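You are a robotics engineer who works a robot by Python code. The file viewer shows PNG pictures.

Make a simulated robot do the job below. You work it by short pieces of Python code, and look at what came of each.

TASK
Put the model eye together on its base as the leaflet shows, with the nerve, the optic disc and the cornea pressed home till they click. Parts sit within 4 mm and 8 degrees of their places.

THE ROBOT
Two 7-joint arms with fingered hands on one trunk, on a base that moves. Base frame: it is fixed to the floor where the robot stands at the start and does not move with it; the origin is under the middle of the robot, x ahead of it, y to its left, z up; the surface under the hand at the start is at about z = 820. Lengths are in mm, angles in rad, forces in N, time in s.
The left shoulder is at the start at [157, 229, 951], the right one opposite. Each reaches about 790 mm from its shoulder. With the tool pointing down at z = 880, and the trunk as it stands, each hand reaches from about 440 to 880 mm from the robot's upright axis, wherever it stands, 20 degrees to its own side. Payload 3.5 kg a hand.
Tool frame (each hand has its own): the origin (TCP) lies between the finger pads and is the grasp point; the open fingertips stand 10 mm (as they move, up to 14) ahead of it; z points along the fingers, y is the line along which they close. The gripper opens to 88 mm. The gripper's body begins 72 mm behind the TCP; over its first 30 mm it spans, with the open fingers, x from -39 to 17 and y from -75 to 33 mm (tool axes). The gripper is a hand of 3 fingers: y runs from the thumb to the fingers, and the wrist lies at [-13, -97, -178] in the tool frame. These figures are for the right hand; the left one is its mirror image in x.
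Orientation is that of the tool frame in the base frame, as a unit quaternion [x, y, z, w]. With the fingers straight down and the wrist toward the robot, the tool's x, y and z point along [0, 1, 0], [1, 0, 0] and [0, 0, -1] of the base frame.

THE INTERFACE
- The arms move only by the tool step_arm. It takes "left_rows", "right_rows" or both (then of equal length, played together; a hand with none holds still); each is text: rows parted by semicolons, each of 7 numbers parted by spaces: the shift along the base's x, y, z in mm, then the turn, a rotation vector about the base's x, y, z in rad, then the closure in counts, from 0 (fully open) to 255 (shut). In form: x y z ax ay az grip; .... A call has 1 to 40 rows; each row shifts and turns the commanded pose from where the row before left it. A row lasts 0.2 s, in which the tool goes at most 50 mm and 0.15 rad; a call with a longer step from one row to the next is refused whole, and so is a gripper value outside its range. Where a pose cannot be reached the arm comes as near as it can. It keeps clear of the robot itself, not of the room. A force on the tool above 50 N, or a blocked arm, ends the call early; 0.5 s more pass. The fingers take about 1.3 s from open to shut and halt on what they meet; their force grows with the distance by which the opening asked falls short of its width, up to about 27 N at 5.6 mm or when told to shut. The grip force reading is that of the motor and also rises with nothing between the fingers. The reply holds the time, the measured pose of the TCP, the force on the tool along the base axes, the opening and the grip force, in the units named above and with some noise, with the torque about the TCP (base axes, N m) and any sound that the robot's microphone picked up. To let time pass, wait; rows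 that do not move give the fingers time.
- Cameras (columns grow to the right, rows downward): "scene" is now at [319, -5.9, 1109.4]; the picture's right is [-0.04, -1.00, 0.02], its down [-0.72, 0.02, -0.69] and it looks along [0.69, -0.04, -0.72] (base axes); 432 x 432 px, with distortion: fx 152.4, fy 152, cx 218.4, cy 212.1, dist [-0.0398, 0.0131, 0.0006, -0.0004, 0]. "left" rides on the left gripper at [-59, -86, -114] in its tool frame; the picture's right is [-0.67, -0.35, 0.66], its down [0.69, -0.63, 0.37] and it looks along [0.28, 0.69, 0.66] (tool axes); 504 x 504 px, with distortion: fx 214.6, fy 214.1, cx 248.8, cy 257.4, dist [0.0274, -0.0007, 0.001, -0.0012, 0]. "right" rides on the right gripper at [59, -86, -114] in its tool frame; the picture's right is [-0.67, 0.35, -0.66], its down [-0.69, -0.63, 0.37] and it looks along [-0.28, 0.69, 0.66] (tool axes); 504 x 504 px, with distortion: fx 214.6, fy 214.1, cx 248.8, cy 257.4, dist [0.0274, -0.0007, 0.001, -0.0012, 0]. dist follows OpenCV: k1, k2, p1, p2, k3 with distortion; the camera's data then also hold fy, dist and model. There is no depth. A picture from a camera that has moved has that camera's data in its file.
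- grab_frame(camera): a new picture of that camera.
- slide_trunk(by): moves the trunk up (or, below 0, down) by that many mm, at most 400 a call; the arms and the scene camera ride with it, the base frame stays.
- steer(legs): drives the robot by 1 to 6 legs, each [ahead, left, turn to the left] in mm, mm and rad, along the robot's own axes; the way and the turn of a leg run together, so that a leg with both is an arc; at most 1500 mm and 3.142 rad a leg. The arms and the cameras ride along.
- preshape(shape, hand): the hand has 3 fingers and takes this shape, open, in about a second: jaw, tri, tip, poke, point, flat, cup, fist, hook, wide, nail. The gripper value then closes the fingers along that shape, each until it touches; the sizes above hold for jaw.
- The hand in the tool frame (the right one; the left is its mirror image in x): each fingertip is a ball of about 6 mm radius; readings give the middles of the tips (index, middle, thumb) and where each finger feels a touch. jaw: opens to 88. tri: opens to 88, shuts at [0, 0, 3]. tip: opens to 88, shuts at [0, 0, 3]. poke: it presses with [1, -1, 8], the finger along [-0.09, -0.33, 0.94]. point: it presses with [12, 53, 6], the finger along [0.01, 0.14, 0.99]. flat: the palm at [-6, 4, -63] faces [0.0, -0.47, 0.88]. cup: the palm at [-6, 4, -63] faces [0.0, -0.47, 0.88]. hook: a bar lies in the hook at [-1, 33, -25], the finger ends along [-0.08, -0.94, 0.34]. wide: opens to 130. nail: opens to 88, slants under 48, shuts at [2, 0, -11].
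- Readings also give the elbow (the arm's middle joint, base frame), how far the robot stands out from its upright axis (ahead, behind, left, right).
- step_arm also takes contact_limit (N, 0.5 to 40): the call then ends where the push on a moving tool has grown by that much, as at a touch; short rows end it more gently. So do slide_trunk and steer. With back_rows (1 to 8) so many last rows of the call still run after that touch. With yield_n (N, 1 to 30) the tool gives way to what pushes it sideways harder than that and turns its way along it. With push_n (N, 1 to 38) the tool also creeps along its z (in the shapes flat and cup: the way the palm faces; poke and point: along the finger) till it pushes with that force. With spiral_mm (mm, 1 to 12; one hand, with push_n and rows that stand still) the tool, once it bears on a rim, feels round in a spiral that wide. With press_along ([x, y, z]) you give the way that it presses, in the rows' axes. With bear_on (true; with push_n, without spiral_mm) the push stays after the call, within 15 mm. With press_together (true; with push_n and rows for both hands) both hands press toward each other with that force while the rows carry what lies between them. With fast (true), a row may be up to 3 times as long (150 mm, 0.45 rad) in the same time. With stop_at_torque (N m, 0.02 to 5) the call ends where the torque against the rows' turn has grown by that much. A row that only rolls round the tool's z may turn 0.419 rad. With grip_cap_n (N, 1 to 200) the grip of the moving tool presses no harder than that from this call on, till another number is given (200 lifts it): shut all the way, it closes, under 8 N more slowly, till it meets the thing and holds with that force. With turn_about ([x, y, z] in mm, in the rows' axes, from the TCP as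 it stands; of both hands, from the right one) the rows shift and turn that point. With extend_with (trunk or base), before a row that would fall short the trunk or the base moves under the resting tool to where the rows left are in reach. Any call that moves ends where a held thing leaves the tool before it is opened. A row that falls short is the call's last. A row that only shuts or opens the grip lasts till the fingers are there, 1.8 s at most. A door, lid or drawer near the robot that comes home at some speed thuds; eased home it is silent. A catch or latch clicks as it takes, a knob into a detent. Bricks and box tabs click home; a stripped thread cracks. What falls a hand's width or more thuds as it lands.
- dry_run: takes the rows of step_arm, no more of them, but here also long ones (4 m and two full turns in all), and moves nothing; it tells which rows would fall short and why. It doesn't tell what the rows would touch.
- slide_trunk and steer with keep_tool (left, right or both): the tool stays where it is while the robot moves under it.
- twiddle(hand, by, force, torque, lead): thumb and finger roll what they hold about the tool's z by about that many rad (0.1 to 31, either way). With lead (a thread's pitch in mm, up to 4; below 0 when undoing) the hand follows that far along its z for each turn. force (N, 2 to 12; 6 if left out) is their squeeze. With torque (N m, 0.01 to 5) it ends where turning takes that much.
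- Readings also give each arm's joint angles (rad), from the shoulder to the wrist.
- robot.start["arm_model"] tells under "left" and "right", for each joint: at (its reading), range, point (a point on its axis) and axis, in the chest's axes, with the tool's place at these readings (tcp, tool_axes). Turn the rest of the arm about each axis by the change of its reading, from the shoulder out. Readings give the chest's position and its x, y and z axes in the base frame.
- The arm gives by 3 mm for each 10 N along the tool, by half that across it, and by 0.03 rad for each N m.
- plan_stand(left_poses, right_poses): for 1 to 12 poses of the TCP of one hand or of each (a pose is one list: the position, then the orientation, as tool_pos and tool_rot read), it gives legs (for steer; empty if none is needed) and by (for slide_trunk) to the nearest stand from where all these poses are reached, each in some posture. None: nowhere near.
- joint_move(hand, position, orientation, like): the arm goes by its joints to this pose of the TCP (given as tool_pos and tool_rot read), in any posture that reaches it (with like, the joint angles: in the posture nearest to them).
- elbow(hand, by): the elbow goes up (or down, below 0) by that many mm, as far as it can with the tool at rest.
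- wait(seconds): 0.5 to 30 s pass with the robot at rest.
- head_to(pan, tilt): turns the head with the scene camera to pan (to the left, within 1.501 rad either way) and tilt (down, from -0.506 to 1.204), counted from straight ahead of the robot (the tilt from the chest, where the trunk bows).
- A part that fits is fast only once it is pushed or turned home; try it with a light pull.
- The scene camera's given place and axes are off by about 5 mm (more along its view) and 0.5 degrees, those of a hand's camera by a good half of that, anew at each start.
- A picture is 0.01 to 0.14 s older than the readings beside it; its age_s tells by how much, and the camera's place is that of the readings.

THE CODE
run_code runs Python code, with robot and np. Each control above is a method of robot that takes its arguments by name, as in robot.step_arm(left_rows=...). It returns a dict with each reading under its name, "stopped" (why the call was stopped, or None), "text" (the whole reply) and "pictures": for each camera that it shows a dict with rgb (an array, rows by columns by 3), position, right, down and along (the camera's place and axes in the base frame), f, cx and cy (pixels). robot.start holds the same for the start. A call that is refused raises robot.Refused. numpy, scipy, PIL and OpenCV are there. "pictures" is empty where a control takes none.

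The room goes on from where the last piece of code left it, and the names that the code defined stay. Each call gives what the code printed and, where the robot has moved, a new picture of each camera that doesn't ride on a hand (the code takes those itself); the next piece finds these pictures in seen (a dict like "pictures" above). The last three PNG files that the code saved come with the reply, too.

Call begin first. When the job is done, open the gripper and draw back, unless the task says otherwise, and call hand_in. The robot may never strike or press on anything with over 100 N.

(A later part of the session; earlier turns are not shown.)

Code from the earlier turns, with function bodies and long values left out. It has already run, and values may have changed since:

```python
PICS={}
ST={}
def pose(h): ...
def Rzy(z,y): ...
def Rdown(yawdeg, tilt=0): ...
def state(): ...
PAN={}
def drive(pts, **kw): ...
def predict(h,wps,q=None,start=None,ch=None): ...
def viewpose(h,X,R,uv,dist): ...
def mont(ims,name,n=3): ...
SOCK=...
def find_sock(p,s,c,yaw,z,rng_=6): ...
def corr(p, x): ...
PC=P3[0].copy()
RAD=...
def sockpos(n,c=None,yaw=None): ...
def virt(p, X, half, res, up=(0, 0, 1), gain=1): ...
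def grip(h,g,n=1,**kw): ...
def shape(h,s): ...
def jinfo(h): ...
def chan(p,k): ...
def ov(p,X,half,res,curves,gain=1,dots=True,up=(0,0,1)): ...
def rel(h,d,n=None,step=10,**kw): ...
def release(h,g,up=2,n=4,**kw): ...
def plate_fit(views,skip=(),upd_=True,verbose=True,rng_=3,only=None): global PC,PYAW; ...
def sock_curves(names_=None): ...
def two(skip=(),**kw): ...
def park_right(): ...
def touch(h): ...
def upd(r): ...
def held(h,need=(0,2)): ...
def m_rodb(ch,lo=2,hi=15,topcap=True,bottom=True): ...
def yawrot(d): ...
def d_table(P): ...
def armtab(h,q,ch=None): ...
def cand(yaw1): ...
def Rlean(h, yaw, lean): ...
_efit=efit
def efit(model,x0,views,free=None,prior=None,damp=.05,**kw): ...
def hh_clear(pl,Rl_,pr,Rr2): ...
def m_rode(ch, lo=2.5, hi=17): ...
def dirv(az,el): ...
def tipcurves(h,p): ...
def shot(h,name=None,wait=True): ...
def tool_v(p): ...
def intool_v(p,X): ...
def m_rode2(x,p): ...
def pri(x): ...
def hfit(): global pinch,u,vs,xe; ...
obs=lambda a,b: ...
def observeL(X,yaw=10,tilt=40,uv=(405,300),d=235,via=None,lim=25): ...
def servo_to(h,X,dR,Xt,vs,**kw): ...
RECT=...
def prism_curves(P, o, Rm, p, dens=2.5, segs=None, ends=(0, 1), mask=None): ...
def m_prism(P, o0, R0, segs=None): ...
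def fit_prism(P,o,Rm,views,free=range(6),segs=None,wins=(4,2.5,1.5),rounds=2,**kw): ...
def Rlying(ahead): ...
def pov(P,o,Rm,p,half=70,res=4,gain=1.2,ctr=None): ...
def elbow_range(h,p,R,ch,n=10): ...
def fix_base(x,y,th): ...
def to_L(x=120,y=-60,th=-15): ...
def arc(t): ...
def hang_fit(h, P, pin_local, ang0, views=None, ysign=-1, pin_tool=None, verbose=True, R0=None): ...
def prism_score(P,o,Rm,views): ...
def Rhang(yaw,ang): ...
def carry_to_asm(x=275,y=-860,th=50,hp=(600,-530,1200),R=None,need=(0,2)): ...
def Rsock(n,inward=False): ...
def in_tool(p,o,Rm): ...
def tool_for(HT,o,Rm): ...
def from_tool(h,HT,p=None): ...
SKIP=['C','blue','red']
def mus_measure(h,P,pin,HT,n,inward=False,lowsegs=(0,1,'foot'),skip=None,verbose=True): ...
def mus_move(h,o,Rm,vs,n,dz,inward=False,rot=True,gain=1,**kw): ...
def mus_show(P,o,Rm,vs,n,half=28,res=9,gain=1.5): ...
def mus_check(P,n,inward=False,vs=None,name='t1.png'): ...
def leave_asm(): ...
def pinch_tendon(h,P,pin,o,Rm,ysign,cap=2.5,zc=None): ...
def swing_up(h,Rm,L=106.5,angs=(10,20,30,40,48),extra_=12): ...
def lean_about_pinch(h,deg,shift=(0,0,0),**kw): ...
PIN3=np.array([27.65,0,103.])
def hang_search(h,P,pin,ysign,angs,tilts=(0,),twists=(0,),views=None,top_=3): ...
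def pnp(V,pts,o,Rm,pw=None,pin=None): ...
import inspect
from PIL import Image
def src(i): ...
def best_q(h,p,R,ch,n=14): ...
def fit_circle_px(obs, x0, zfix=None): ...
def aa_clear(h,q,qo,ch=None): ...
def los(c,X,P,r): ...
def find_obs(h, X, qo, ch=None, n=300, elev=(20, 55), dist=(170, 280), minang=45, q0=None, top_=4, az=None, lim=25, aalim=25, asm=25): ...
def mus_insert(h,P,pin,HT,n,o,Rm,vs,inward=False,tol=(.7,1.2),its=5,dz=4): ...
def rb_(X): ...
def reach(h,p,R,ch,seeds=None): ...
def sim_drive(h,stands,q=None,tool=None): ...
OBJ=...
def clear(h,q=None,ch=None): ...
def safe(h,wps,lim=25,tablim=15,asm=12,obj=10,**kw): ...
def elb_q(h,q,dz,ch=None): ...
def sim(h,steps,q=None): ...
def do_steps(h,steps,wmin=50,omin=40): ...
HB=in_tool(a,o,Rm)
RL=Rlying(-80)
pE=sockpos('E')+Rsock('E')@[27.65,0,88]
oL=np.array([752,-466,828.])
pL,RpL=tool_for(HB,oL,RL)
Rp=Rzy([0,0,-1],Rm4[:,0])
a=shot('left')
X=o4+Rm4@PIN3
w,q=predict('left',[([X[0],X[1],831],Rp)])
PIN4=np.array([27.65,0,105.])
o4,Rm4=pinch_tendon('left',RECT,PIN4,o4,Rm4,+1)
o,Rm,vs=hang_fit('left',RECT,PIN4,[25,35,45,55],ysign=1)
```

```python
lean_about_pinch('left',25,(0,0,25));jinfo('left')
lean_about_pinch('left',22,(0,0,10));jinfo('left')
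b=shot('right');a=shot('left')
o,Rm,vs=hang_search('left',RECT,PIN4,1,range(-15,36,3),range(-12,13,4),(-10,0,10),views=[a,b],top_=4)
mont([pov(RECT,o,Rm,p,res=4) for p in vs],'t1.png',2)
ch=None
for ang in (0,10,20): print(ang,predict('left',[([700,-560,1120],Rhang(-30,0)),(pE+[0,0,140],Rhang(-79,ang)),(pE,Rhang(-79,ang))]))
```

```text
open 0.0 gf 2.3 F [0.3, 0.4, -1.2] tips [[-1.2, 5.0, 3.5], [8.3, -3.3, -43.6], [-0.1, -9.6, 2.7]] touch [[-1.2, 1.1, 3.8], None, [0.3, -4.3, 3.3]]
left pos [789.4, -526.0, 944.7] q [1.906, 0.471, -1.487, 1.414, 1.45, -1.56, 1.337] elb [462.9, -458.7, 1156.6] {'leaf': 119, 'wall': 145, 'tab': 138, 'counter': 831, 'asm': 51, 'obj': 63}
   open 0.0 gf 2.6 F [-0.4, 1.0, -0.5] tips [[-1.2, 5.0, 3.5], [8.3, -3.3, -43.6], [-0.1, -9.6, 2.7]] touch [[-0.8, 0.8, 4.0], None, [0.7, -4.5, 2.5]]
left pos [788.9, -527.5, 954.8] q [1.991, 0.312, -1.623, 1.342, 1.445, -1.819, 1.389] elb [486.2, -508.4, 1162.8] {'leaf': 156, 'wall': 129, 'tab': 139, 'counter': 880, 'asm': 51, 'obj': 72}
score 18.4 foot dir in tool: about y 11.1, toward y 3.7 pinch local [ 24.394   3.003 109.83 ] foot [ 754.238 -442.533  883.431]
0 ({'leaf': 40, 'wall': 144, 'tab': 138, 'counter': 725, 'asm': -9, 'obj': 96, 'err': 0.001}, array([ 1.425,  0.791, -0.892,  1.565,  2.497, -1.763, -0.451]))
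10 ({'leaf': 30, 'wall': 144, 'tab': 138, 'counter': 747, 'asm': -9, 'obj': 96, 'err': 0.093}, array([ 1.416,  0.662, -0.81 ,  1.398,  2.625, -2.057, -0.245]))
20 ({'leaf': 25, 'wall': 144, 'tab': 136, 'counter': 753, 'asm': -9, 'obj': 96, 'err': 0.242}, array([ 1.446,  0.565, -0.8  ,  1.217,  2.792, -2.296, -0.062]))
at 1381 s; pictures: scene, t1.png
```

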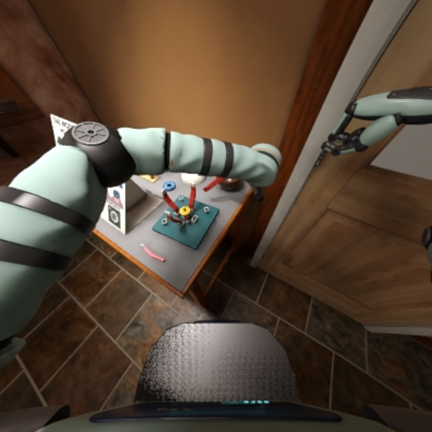

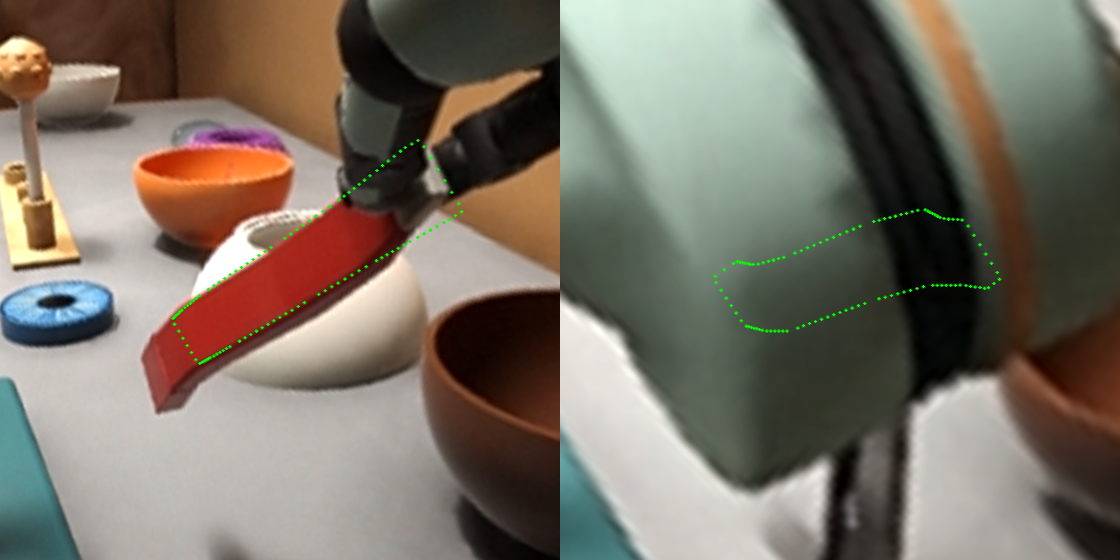

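```python
lean_about_pinch('left',10,(0,0,10));jinfo('left')
o,Rm,vs=hang_search('left',RECT,PIN4,1,range(-15,24,3),range(-21,13,3),(-12,0,12),top_=6)
mont([pov(RECT,o,Rm,vs[0],res=4)],'t1.png',1)
```

```text
open 0.0 gf 2.4 F [0.2, -0.2, -0.6] tips [[-1.2, 5.0, 3.5], [8.3, -3.3, -43.6], [-0.1, -9.6, 2.7]] touch [[-1.5, 0.7, 4.3], None, [-0.5, -4.4, 2.4]]
left pos [788.5, -526.4, 964.5] q [2.03, 0.239, -1.702, 1.299, 1.454, -1.915, 1.396] elb [495.5, -529.7, 1168.3] {'leaf': 172, 'wall': 126, 'tab': 144, 'counter': 903, 'asm': 50, 'obj': 82}
score 8.8 foot dir in tool: about y -8.5, toward y -15.4 pinch local [ 27.719   0.211 105.776] foot [ 721.439 -472.737  890.884]
at 1383 s; pictures: scene, t1.png
```

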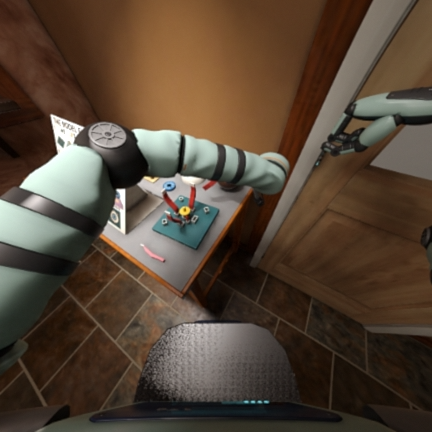

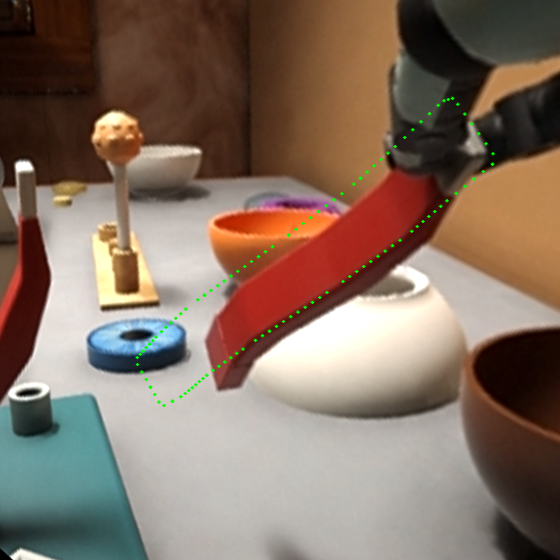

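```python
grip('left',255,n=3,grip_cap_n=6);touch('left')
safe('left',[([780,-520,1010],Rhang(10,-25)),([765,-520,1090],Rhang(-5,0)),([700,-550,1130],Rhang(-35,0))],step=15,astep=.07);held('left');jinfo('left')
safe('left',[(pE+[0,-10,150],Rhang(-79,0))],step=15,astep=.07);held('left');jinfo('left')
w,qw=predict('left',[(pE+[0,0,25],Rhang(-79,0))]);print(w)
out=find_obs('right',sockpos('E')+[0,0,35],qw,n=200,top_=5,elev=(15,45),dist=(200,300),az=(0,50))
```

```text
open 0.0 gf 5.9 F [0.1, 0.1, -0.5] tips [[-0.8, 3.4, 4.0], [7.4, -2.9, -47.5], [-0.3, -7.9, 2.6]] touch [[-1.0, 0.9, 3.3], None, [0.2, -4.0, 2.4]]
   open 0.0 gf 5.8 F [-0.6, 0.2, -1.2] tips [[-1.4, 5.4, 4.1], [8.3, -1.9, -48.9], [-0.3, -7.9, 2.6]] touch [[-0.7, 0.8, 2.6], None, [-0.7, -3.0, 3.3]]
left pos [698.6, -552.6, 1128.4] q [1.868, 0.806, -0.927, 1.471, 2.316, -1.628, 0.375] elb [381.8, -393.8, 1185.2] {'leaf': 148, 'wall': 205, 'tab': 232, 'counter': 759, 'asm': 168, 'obj': 273}
   open 0.0 gf 5.9 F [-0.6, 1.1, -0.2] tips [[-1.4, 5.4, 4.1], [8.3, -1.9, -48.9], [-0.3, -7.9, 2.6]] touch [[-1.7, 1.1, 3.0], None, [-0.7, -2.8, 2.5]]
left pos [633.7, -546.7, 1097.4] q [1.724, 0.796, -0.819, 1.442, 2.81, -2.019, -0.175] elb [379.5, -383.1, 1147.4] {'leaf': 117, 'wall': 289, 'tab': 229, 'counter': 743, 'asm': 135, 'obj': 294}
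{'leaf': 45, 'wall': 288, 'tab': 163, 'counter': 730, 'asm': 6, 'obj': 210, 'err': 0.0}
142 [ 793. -439.  940.] {'yaw': 137, 'tilt': 3, 'lean': -14, 'uv': array([111.,  84.]), 'd': 226, 'el': 38, 'az': -18, 'ang': 75, 'aa': 82, 'leaf': 169, 'wall': 100, 'tab': 133, 'counter': 873, 'asm': 59, 'obj': 55}
141 [ 768. -487.  944.] {'yaw': 118, 'tilt': 5, 'lean': 0, 'uv': array([112., 177.]), 'd': 224, 'el': 45, 'az': -34, 'ang': 69, 'aa': 74, 'leaf': 180, 'wall': 84, 'tab': 109, 'counter': 905, 'asm': 43, 'obj': 70}
138 [ 786. -451.  942.] {'yaw': 124, 'tilt': 1, 'lean': -12, 'uv': array([73., 96.]), 'd': 210, 'el': 44, 'az': -23, 'ang': 69, 'aa': 77, 'leaf': 172, 'wall': 111, 'tab': 134, 'counter': 877, 'asm': 57, 'obj': 59}
133 [ 793. -481.  955.] {'yaw': 124, 'tilt': 15, 'lean': -17, 'uv': array([ 91., 114.]), 'd': 226, 'el': 35, 'az': -36, 'ang': 79, 'aa': 84, 'leaf': 204, 'wall': 60, 'tab': 76, 'counter': 907, 'asm': 66, 'obj': 61}
132 [ 753. -481.  940.] {'yaw': 123, 'tilt': 21, 'lean': 4, 'uv': array([111., 209.]), 'd': 219, 'el': 35, 'az': -35, 'ang': 78, 'aa': 75, 'leaf': 171, 'wall': 53, 'tab': 91, 'counter': 899, 'asm': 27, 'obj': 62}
at 1394 s; pictures: scene
```

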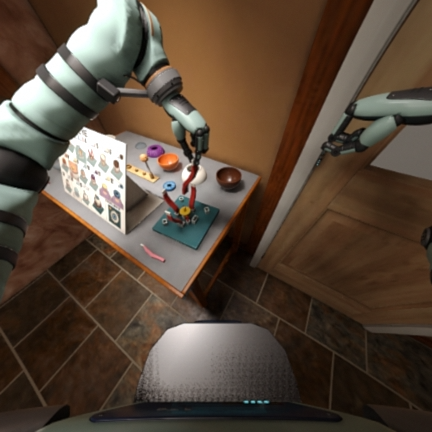

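```python
spE=sockpos('E');RO=Rdown(120,20);po=viewpose('right',spE+[0,0,35],RO,(110,215),255);print(po,hh_clear(pE,Rhang(-79,0),po,RO))
safe('right',[([770,-620,1100],Rdown(100,15)),(po+[0,-20,60],RO),(po,RO)]);jinfo('right')
safe('left',[(pE+[0,-4,80],Rhang(-79,0))],step=12);held('left')
vs=two(skip=tuple(SKIP)+('N','S','W'))
o,Rm,vs=hang_search('left',RECT,PIN4,1,range(-21,24,3),range(-12,13,3),(-12,0,12),views=vs,top_=4)
mont([pov(RECT,o,Rm,p,half=85,res=4,ctr=o+[0,0,25]) for p in vs],'t1.png',2)
```

```text
[ 768.894 -510.313  973.583] (62, 8, 4)
right pos [767.0, -509.7, 971.9] q [1.208, 0.22, -0.038, 1.286, 1.785, -1.904, -0.152] elb [717.6, -845.6, 959.4] {'leaf': 207, 'wall': 43, 'tab': 79, 'counter': 925, 'asm': 48, 'obj': 96}
   open 0.0 gf 5.5 F [0.8, 0.5, -0.2] tips [[-1.4, 5.4, 4.1], [8.3, -1.9, -48.9], [-0.3, -7.9, 2.6]] touch [[-1.4, 1.4, 2.9], None, [-0.7, -2.4, 3.3]]
plate [ 621.65 -478.08   13.05] n [1, 3] med res 0.06 bad []
score 27.0 foot dir in tool: about y -6.2, toward y -5.2 pinch local [ 28.25   -0.009 106.055] foot [ 616.832 -506.288  919.594]
at 1400 s; pictures: scene, t1.png
```

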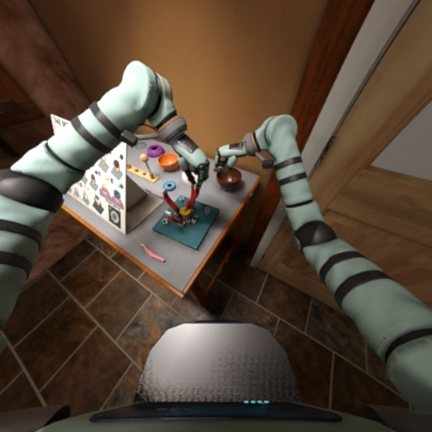

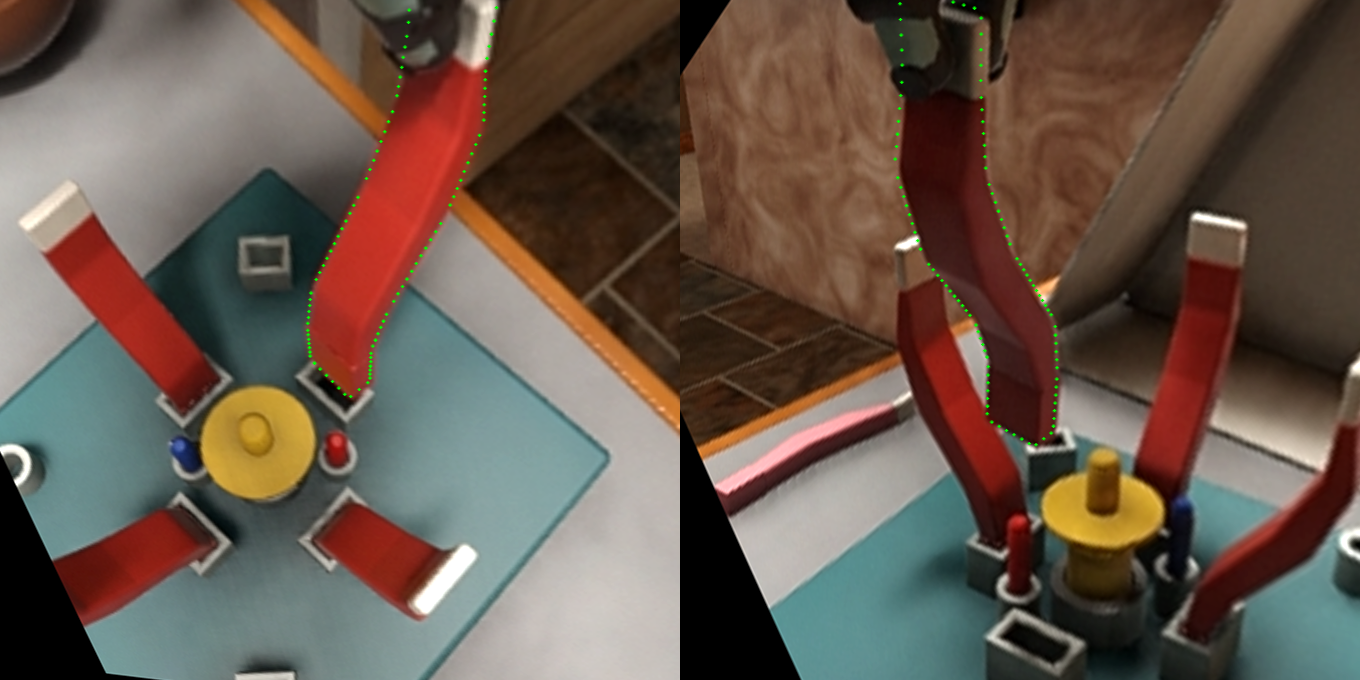

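```python
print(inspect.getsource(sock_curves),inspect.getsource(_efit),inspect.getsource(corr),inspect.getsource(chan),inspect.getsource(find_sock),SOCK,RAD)
raw=[shot('left'),shot('right')]
for i in range(3): vs=plate_fit(raw,skip=('C','blue','red'))
mont([ov(p,PC,110,3.5,sock_curves(list(SOCK)),gain=1.3) for p in vs],'t1.png',2)
```

```text
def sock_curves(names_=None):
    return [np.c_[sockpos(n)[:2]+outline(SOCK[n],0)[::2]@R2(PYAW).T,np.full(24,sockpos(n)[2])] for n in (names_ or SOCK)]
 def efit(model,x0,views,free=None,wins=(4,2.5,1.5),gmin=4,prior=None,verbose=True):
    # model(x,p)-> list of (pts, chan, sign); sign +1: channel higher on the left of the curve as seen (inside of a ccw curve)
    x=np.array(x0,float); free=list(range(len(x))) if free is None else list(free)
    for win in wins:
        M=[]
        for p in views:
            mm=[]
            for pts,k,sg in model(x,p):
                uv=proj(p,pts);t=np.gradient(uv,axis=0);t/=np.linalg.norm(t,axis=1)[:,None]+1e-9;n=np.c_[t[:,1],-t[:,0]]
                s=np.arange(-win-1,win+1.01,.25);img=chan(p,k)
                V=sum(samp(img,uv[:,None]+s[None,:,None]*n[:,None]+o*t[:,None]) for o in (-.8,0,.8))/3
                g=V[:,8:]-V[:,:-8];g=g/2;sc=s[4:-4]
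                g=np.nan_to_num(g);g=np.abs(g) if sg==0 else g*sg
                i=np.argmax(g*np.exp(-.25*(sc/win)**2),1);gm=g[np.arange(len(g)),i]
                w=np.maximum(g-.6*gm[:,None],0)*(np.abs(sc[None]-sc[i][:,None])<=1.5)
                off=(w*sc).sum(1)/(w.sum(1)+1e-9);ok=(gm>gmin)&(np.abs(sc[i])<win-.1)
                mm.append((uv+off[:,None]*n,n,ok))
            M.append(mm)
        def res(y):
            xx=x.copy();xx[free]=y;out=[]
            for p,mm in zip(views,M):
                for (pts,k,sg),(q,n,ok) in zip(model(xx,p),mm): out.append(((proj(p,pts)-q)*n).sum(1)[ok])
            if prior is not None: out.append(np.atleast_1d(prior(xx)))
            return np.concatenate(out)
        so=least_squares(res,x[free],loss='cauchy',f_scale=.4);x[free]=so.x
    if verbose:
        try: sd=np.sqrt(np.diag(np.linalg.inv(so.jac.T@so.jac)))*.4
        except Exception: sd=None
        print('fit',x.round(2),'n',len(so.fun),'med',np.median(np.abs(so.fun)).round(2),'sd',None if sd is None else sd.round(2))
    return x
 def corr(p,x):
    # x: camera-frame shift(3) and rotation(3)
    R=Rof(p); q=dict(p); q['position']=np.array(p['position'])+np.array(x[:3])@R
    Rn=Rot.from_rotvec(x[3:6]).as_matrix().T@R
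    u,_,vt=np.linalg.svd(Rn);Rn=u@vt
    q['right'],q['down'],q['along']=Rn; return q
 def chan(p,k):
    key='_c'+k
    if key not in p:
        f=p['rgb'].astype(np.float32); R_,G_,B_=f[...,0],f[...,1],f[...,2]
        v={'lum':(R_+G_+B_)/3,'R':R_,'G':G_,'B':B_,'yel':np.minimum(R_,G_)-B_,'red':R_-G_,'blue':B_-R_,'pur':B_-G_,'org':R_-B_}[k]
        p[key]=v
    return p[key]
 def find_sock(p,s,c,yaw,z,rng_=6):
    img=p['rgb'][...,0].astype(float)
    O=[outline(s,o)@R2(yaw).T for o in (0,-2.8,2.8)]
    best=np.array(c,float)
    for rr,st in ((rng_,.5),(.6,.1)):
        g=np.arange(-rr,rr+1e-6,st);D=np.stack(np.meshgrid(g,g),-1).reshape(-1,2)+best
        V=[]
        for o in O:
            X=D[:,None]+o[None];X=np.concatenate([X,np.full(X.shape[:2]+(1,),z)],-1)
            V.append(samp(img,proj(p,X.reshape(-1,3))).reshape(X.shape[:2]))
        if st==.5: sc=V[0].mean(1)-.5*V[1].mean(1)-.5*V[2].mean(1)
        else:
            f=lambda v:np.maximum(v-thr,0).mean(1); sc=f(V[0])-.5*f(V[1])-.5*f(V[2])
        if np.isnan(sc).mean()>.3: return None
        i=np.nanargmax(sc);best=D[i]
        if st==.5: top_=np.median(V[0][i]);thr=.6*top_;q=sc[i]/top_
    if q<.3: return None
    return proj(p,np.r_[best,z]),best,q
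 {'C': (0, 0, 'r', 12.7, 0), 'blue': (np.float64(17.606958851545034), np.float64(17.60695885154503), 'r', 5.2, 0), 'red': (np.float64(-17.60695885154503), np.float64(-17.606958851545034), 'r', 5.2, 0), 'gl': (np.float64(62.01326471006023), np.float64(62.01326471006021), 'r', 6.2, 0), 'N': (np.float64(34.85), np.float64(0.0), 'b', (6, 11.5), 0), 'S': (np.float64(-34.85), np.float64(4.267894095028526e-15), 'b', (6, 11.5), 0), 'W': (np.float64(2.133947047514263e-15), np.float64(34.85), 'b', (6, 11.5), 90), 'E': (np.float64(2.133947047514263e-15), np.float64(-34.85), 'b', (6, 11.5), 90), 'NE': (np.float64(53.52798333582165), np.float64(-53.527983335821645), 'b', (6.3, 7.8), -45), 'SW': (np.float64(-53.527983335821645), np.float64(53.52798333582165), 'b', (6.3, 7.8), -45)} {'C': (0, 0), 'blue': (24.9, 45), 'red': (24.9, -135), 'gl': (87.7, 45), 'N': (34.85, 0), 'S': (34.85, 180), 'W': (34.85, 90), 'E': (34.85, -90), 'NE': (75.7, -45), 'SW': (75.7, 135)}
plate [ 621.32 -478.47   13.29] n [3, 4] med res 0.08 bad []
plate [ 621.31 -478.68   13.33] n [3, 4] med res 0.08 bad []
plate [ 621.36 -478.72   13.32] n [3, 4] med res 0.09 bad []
at 1401 s; pictures: scene, t1.png
```

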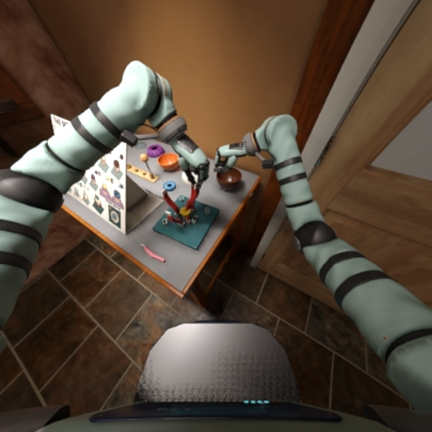

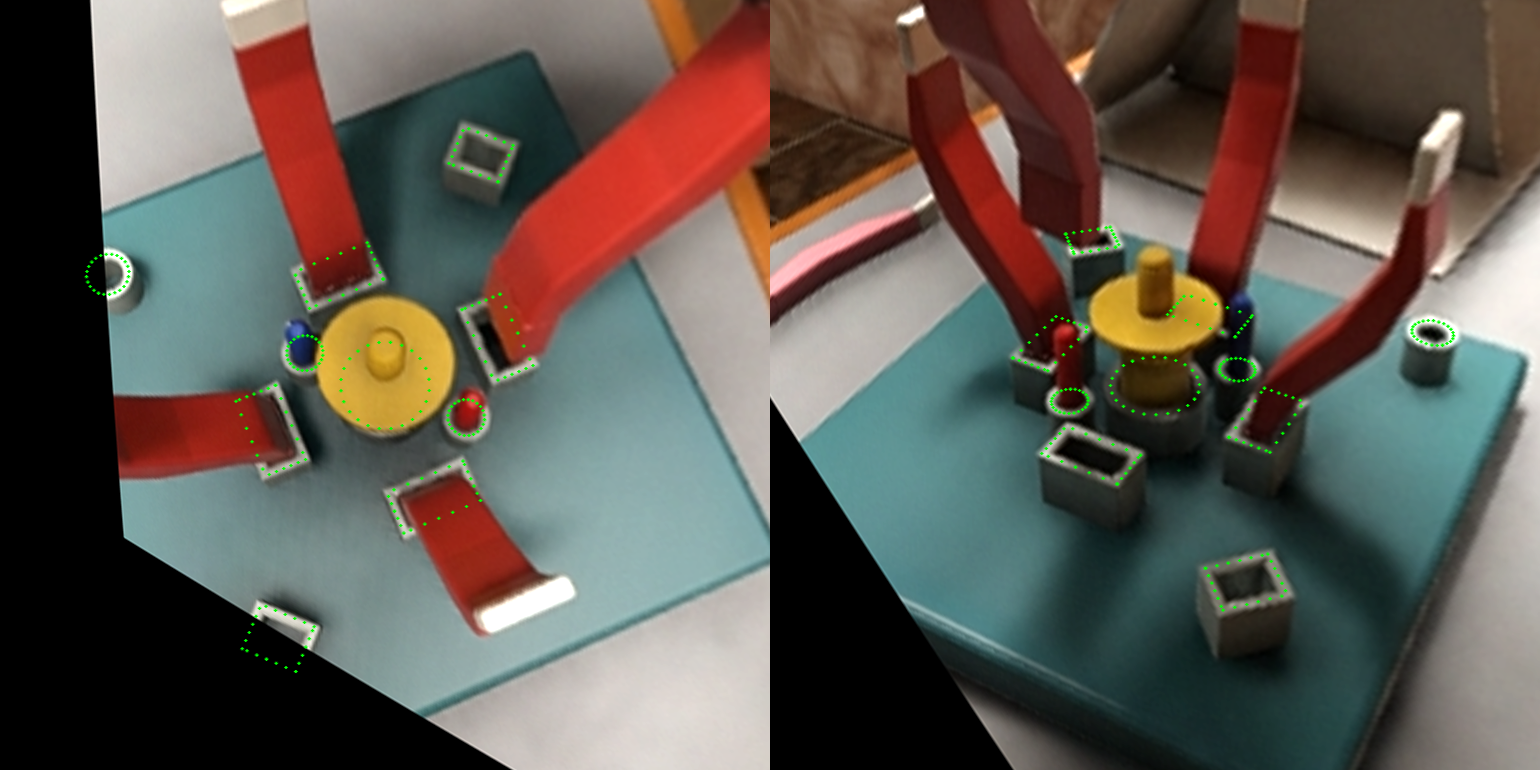

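```python
o,Rm,_=hang_fit('left',RECT,PIN4,0,views=vs,R0=Rm);HT=in_tool(vs[0],o,Rm)
mus_move('left',o,Rm,vs,'E',45,contact_limit=2.5)
o,Rm,vs,HT=mus_measure('left',RECT,PIN4,HT,'E');touch('left')
mus_move('left',o,Rm,vs,'E',14,contact_limit=2.5)
o,Rm,vs,HT=mus_measure('left',RECT,PIN4,HT,'E');touch('left')
mus_move('left',o,Rm,vs,'E',5,contact_limit=2.5)
o,Rm,vs,HT=mus_measure('left',RECT,PIN4,HT,'E');mus_show(RECT,o,Rm,vs,'E');touch('left');jinfo('left')
```

```text
score 27.2 foot dir in tool: about y -6.2, toward y -5.3 pinch local [ 28.043   0.5   105.4  ] foot [ 616.772 -506.737  918.897]
foot (r,t,z) [-0.13 -0.78 45.16] whole-fit diff [-0.   0.1  0. ] rot about (r,t,z) [-0.4 -0.   0.2]
   open 0.0 gf 5.9 F [-0.4, -0.2, 0.1] tips [[-1.4, 5.4, 4.1], [8.3, -1.9, -48.9], [-0.3, -7.9, 2.6]] touch [[-1.8, 1.3, 3.1], None, [-1.0, -2.4, 3.4]]
foot (r,t,z) [ 0.81 -0.89 14.94] whole-fit diff [ 0.2  0.3 -1. ] rot about (r,t,z) [ 0.1 -0.   0.6]
   open 0.0 gf 5.8 F [-0.3, -0.8, -0.6] tips [[-1.4, 5.4, 4.1], [8.3, -1.9, -48.9], [-0.3, -7.9, 2.6]] touch [[-0.9, 0.6, 3.3], None, [-0.8, -3.8, 2.9]]
foot (r,t,z) [-1.71 -0.16  3.94] whole-fit diff [-0.2 -0.1 -0.3] rot about (r,t,z) [-0.4  0.  -0.9]
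   open 0.0 gf 6.0 F [0.0, -0.1, 0.2] tips [[-1.4, 5.4, 4.1], [8.3, -1.9, -48.9], [-0.3, -7.9, 2.6]] touch [[-0.9, 1.0, 2.7], None, [-1.4, -1.6, 3.1]]
left pos [636.6, -537.7, 970.4] q [1.307, 0.796, -0.684, 1.682, 2.403, -1.726, -0.405] elb [337.1, -368.8, 1038.2] {'leaf': 48, 'wall': 291, 'tab': 155, 'counter': 718, 'asm': 3, 'obj': 213}
at 1407 s; pictures: scene, t1.png
```

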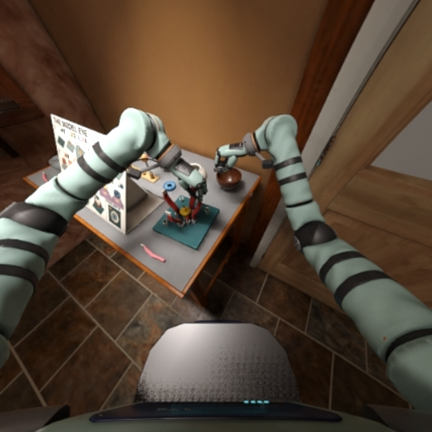

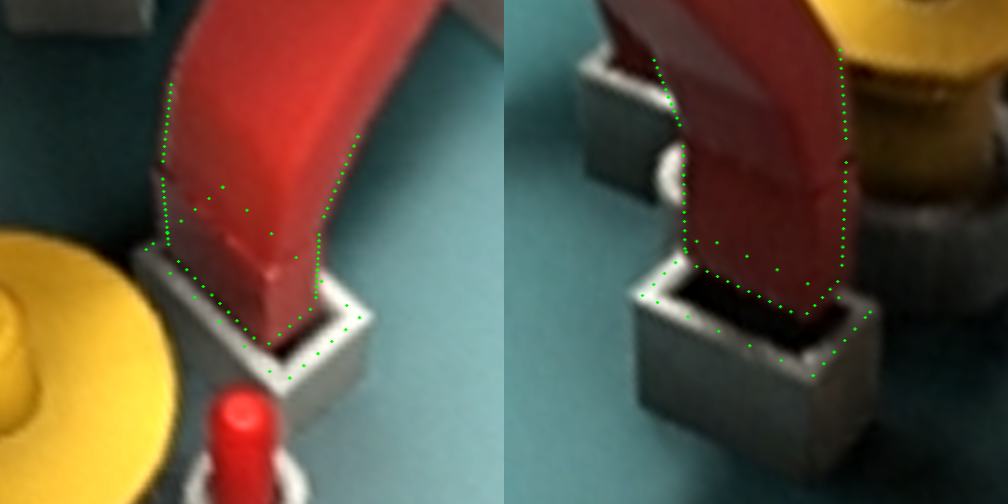

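```python
o,Rm,vs,HT,ok=mus_insert('left',RECT,PIN4,HT,'E',o,Rm,vs,dz=3.5)
mus_show(RECT,o,Rm,vs,'E',half=35,res=7);jinfo('left')
```

```text
foot (r,t,z) [ 0.11 -0.41  3.44] whole-fit diff [-0.   0.  -0.2] rot about (r,t,z) [-0.8 -0.2 -2.2]
   open 0.0 gf 5.9 F [-0.3, -0.2, 0.2] tips [[-1.4, 5.4, 4.1], [8.3, -1.9, -48.9], [-0.3, -7.9, 2.6]] touch [[-1.0, 0.9, 2.8], None, [-1.3, -3.7, 3.6]]
STOPPED: stopped in row 11 (left hand): the force on the tool changed by as much as was asked; the commanded pose now lies on the row's line, as far along as the tool got
foot (r,t,z) [  0.05  -0.51 -17.52] whole-fit diff [-0.3 -0.1 -0.4] rot about (r,t,z) [-1.4  0.9 -2.5]
   open 0.0 gf 6.5 F [0.5, -0.9, 0.5] tips [[-1.4, 5.4, 4.1], [8.3, -1.9, -48.9], [-0.7, -7.2, 1.8]] touch [[-1.2, 1.4, 2.3], None, [-1.2, -2.3, 2.5]]
left pos [636.9, -540.4, 948.9] q [1.262, 0.778, -0.691, 1.689, 2.353, -1.702, -0.435] elb [336.5, -374.0, 1022.9] {'leaf': 44, 'wall': 290, 'tab': 141, 'counter': 722, 'asm': -9, 'obj': 204}
at 1413 s; pictures: scene, t1.png
```

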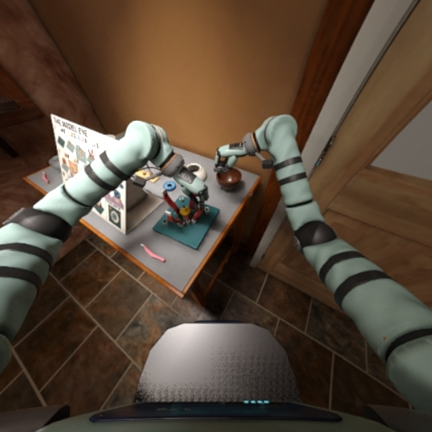

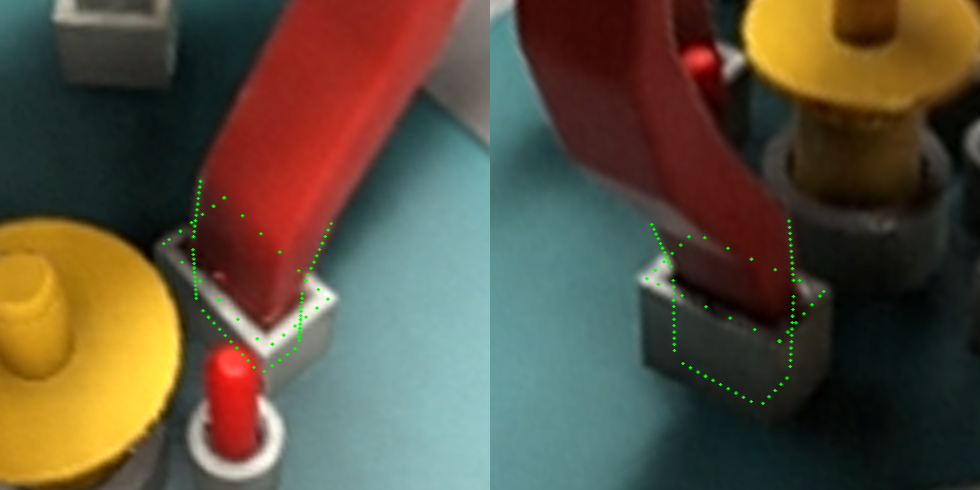

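```python
release('left',190,up=0,n=5);state();touch('left')
rel('left',[0,0,45],step=6,contact_limit=3);touch('left')
vs=two(skip=tuple(SKIP));ims=[]
for n in 'ENSW':
    o,Rm=mus_check(RECT,n,vs=vs,name=None);ims.append(pov(RECT,o,Rm,vs[1],half=70,res=3))
mont(ims,'t1.png',4)
PICS['mus4L'],PICS['mus4R']=vs
Image.fromarray(np.hstack([PAN[k] for k in list(PAN)[:0]] or [np.array(Image.open('pan%s.jpg'%k).resize((500,500))) for k in ('03','04','05')])).save('t2.png')
```

```text
open 24.2 gf 0.0 F [0.5, 0.8, -0.3] tips [[0.3, 17.3, 2.4], [8.3, -3.1, -40.6], [0.0, -17.2, 1.6]] touch None
   open 24.2 gf 0.0 F [-0.5, -0.7, -1.1] tips [[0.3, 17.3, 2.4], [8.3, -3.1, -40.6], [0.0, -17.2, 1.6]] touch None
plate [ 621.78 -479.2    13.23] n [1, 5] med res 0.12 bad []
E foot (r,t,z) [ -1.   -0.7 -17.7] rot (r,t,z) [-1.   2.7 -1.6] score 23.4
N foot (r,t,z) [ -0.5   0.  -17.6] rot (r,t,z) [0.6 2.5 1. ] score 29.4
S foot (r,t,z) [  0.5  -1.  -16.3] rot (r,t,z) [-0.6  2.1 -0.5] score 21.1
W foot (r,t,z) [  0.2   0.7 -17.6] rot (r,t,z) [1.  1.8 1.9] score 19.3
at 1419 s; pictures: scene, t1.png, t2.png
```

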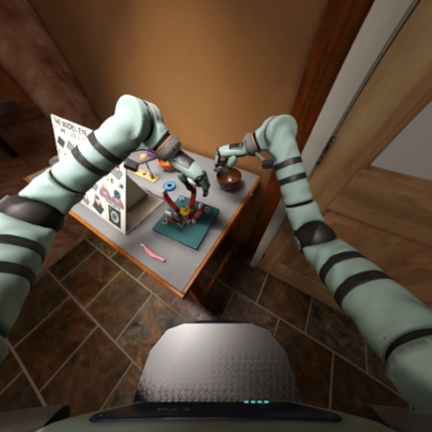

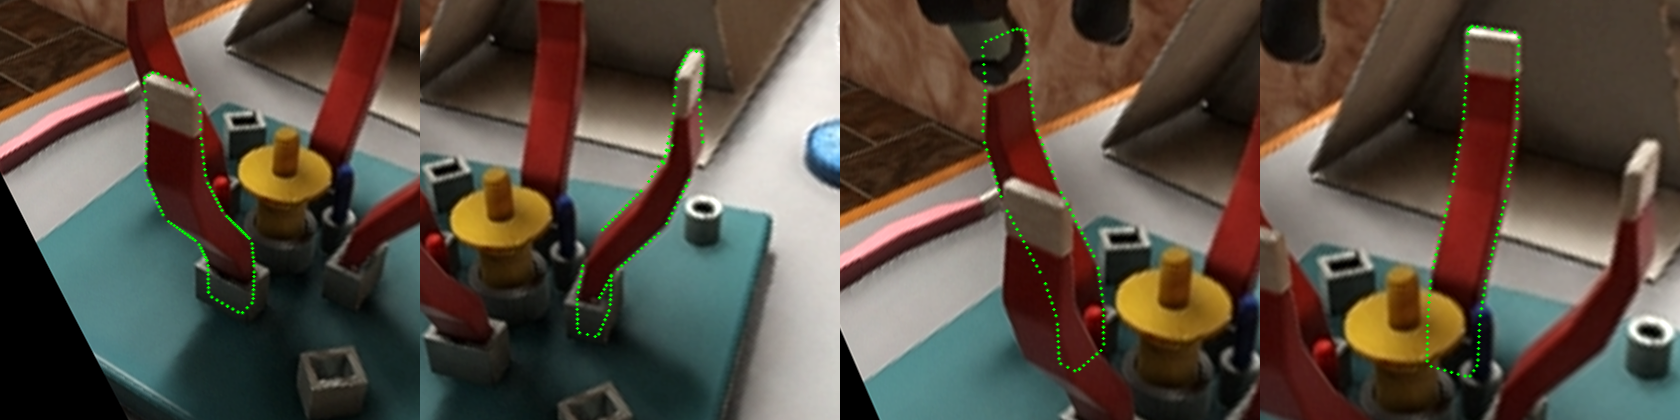

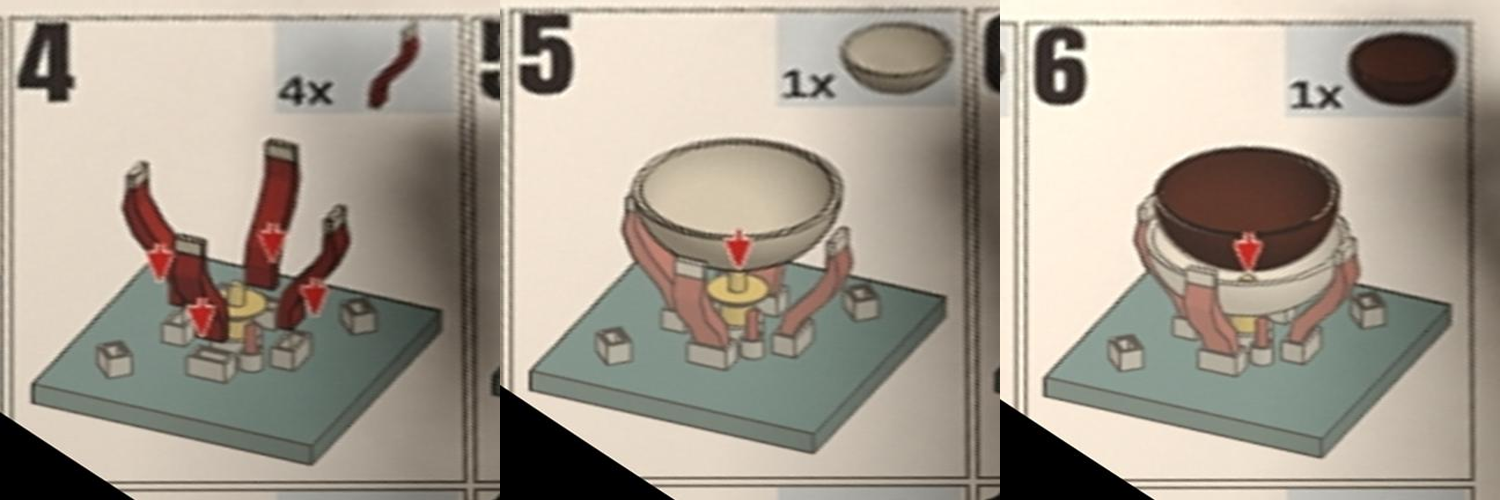

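```python
print([Image.open('pan%s.jpg'%k).size for k in ('10','11')])
Image.fromarray(np.vstack([np.hstack([np.array(Image.open('pan%s.jpg'%k).resize((600,600))) for k in ks]) for ks in (('10','11','12'),('13','14','15'))])).save('t1.png')
Image.fromarray(np.vstack([np.hstack([np.array(Image.open('pan%s.jpg'%k).resize((600,600))) for k in ks]) for ks in (('20','21','22'),('23','24','05'))])).save('t2.png')
```

```text
[(432, 552), (432, 552)]
at 1419 s; pictures: t1.png, t2.png
```

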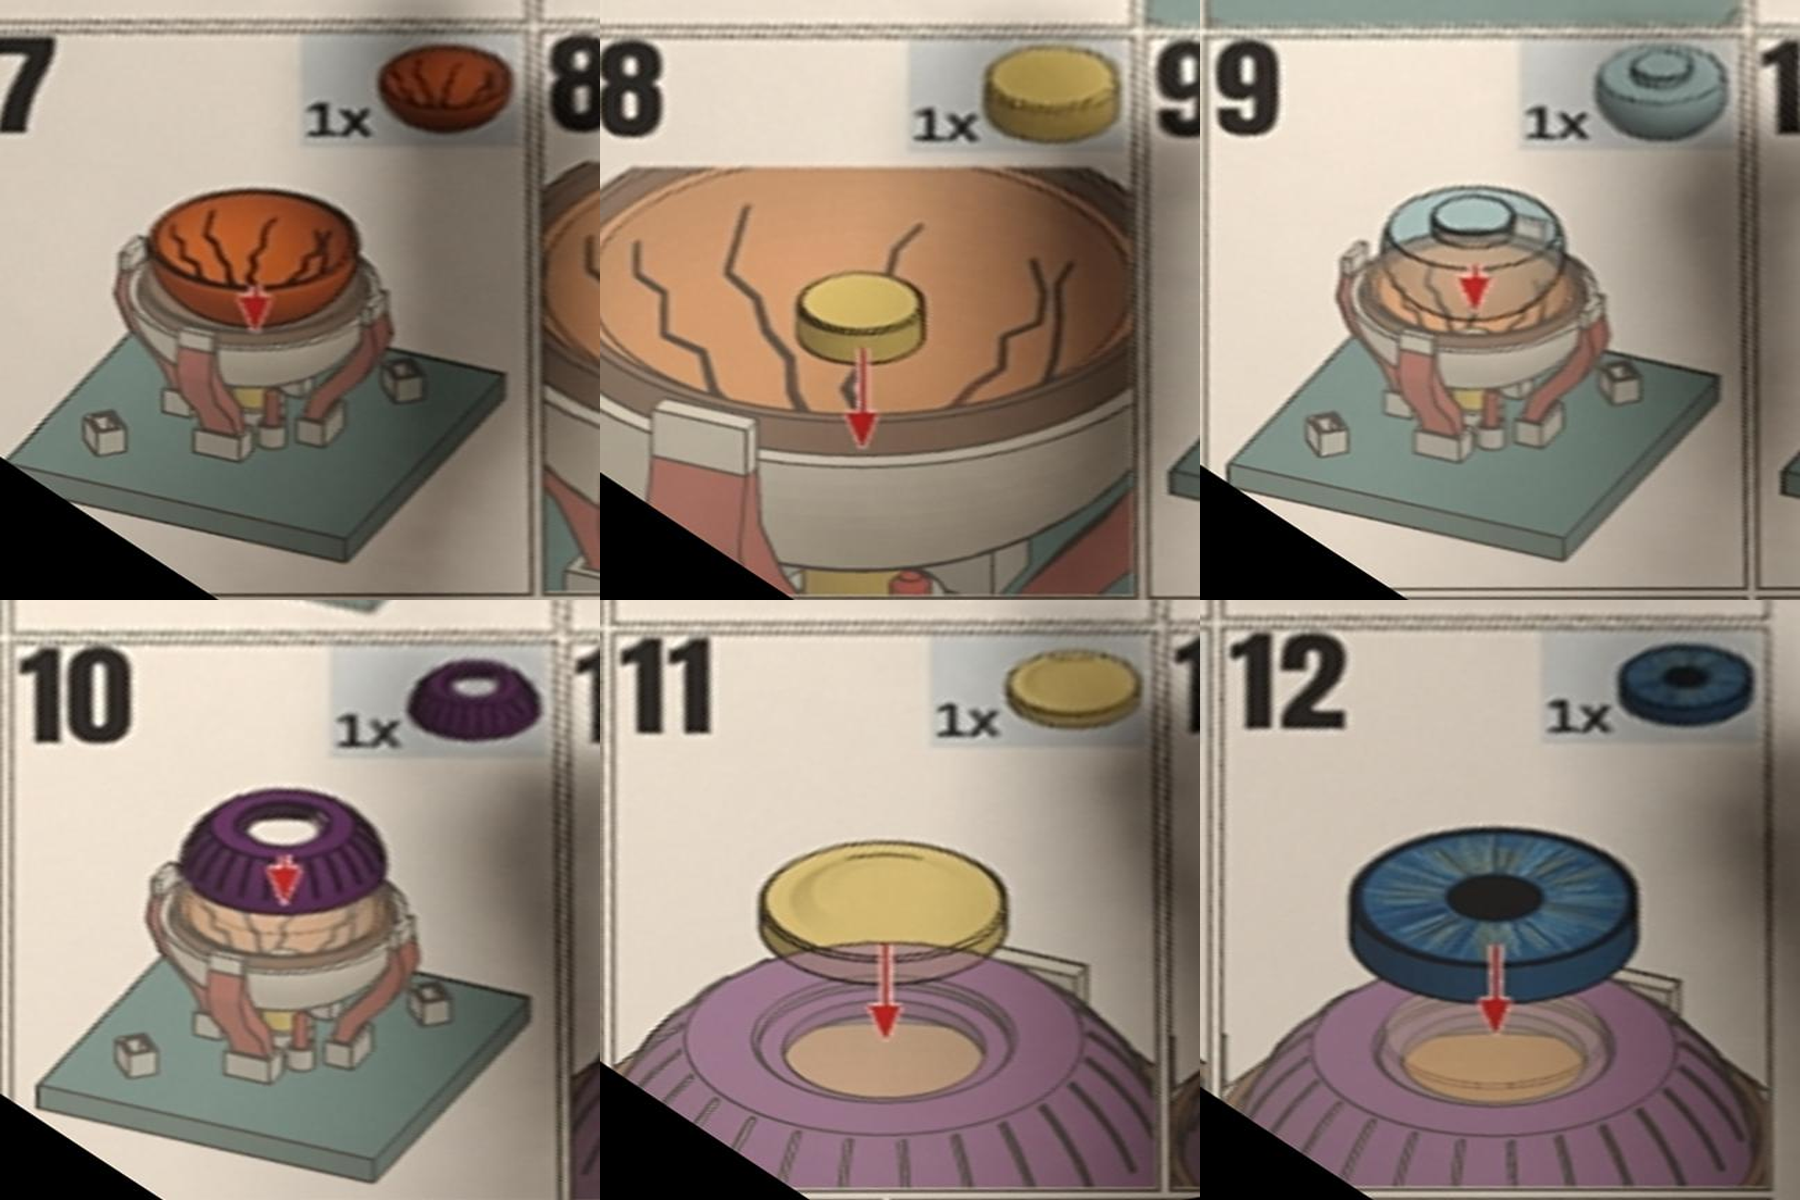

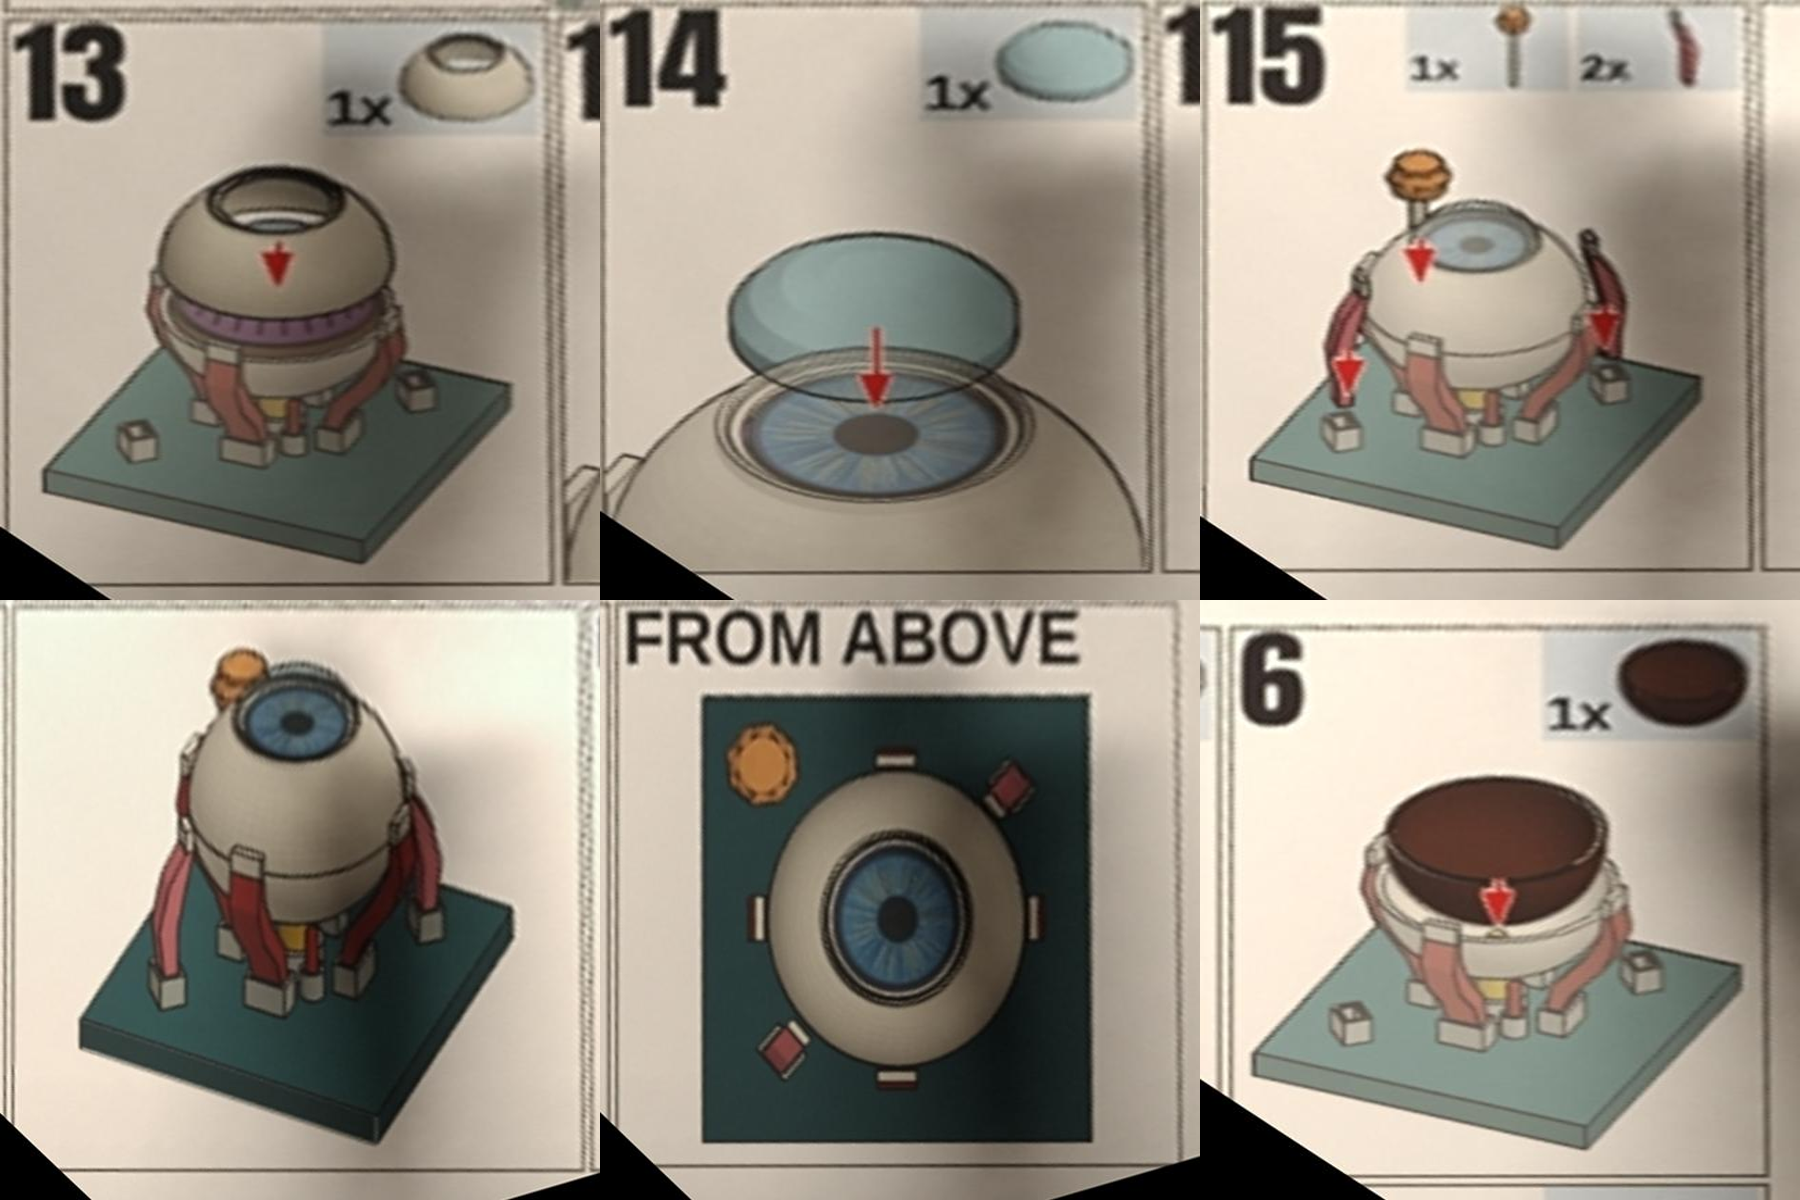

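```python
safe('left',[([610,-540,1100],Rdown(-60))],asm=-5)
safe('right',[(pose('right')[0]+[0,-30,90],pose('right')[1])])
leave_asm();to_L();upd(robot.head_to(pan=.6,tilt=.6));jinfo('right')
shape('left','wide');print(ST['left_fingertips'],ST['left_opening'])
safe('left',[([620,150,1220],Rdown(-20,5))]);safe('left',[([690,230,1020],Rdown(-10,0))]);jinfo('left')
a=shot('left');PICS['w1']=a
safe('left',[([700,270,960],Rdown(-45,0))]);jinfo('left');b=shot('left');PICS['w2']=b
mont([virt(p,[700,270,860],85,4,gain=1.2)[0] for p in (a,b)],'t1.png',2)
```

```text
chest [289.9, -877.5, 1188.0] pitch 5.7 [-264.0, 190.0] None
base [69.5, -84.7, -0.271] stopped None out [465.0, 247.0, 548.0, 580.0]
base [119.3, -61.1, -0.269] stopped None out [468.0, 260.0, 552.0, 576.0]
right pos [481.1, -369.1, 1229.0] q [1.175, 1.517, -0.396, 2.138, 2.115, -1.353, 0.731] elb [156.2, -597.9, 1244.8] {'leaf': 161, 'wall': 455, 'tab': 316, 'counter': 638, 'asm': 288, 'obj': 356}
[[-3.8, 68.9, -10.3], [10.3, 64.8, -7.8], [0.4, -69.0, -10.1]] 126.1
left pos [692.1, 230.4, 1018.7] q [1.023, 1.815, -1.08, 1.983, 1.529, -0.913, 1.028] elb [368.5, 417.9, 1266.5] {'leaf': 93, 'wall': 170, 'tab': 214, 'counter': 133, 'asm': 596, 'obj': 131}
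left pos [697.5, 269.7, 960.7] q [0.855, 1.724, -1.117, 1.62, 2.37, -0.721, -0.503] elb [377.2, 422.3, 1240.6] {'leaf': 181, 'wall': 176, 'tab': 154, 'counter': 82, 'asm': 640, 'obj': 71}
at 1448 s; pictures: scene, t1.png
```

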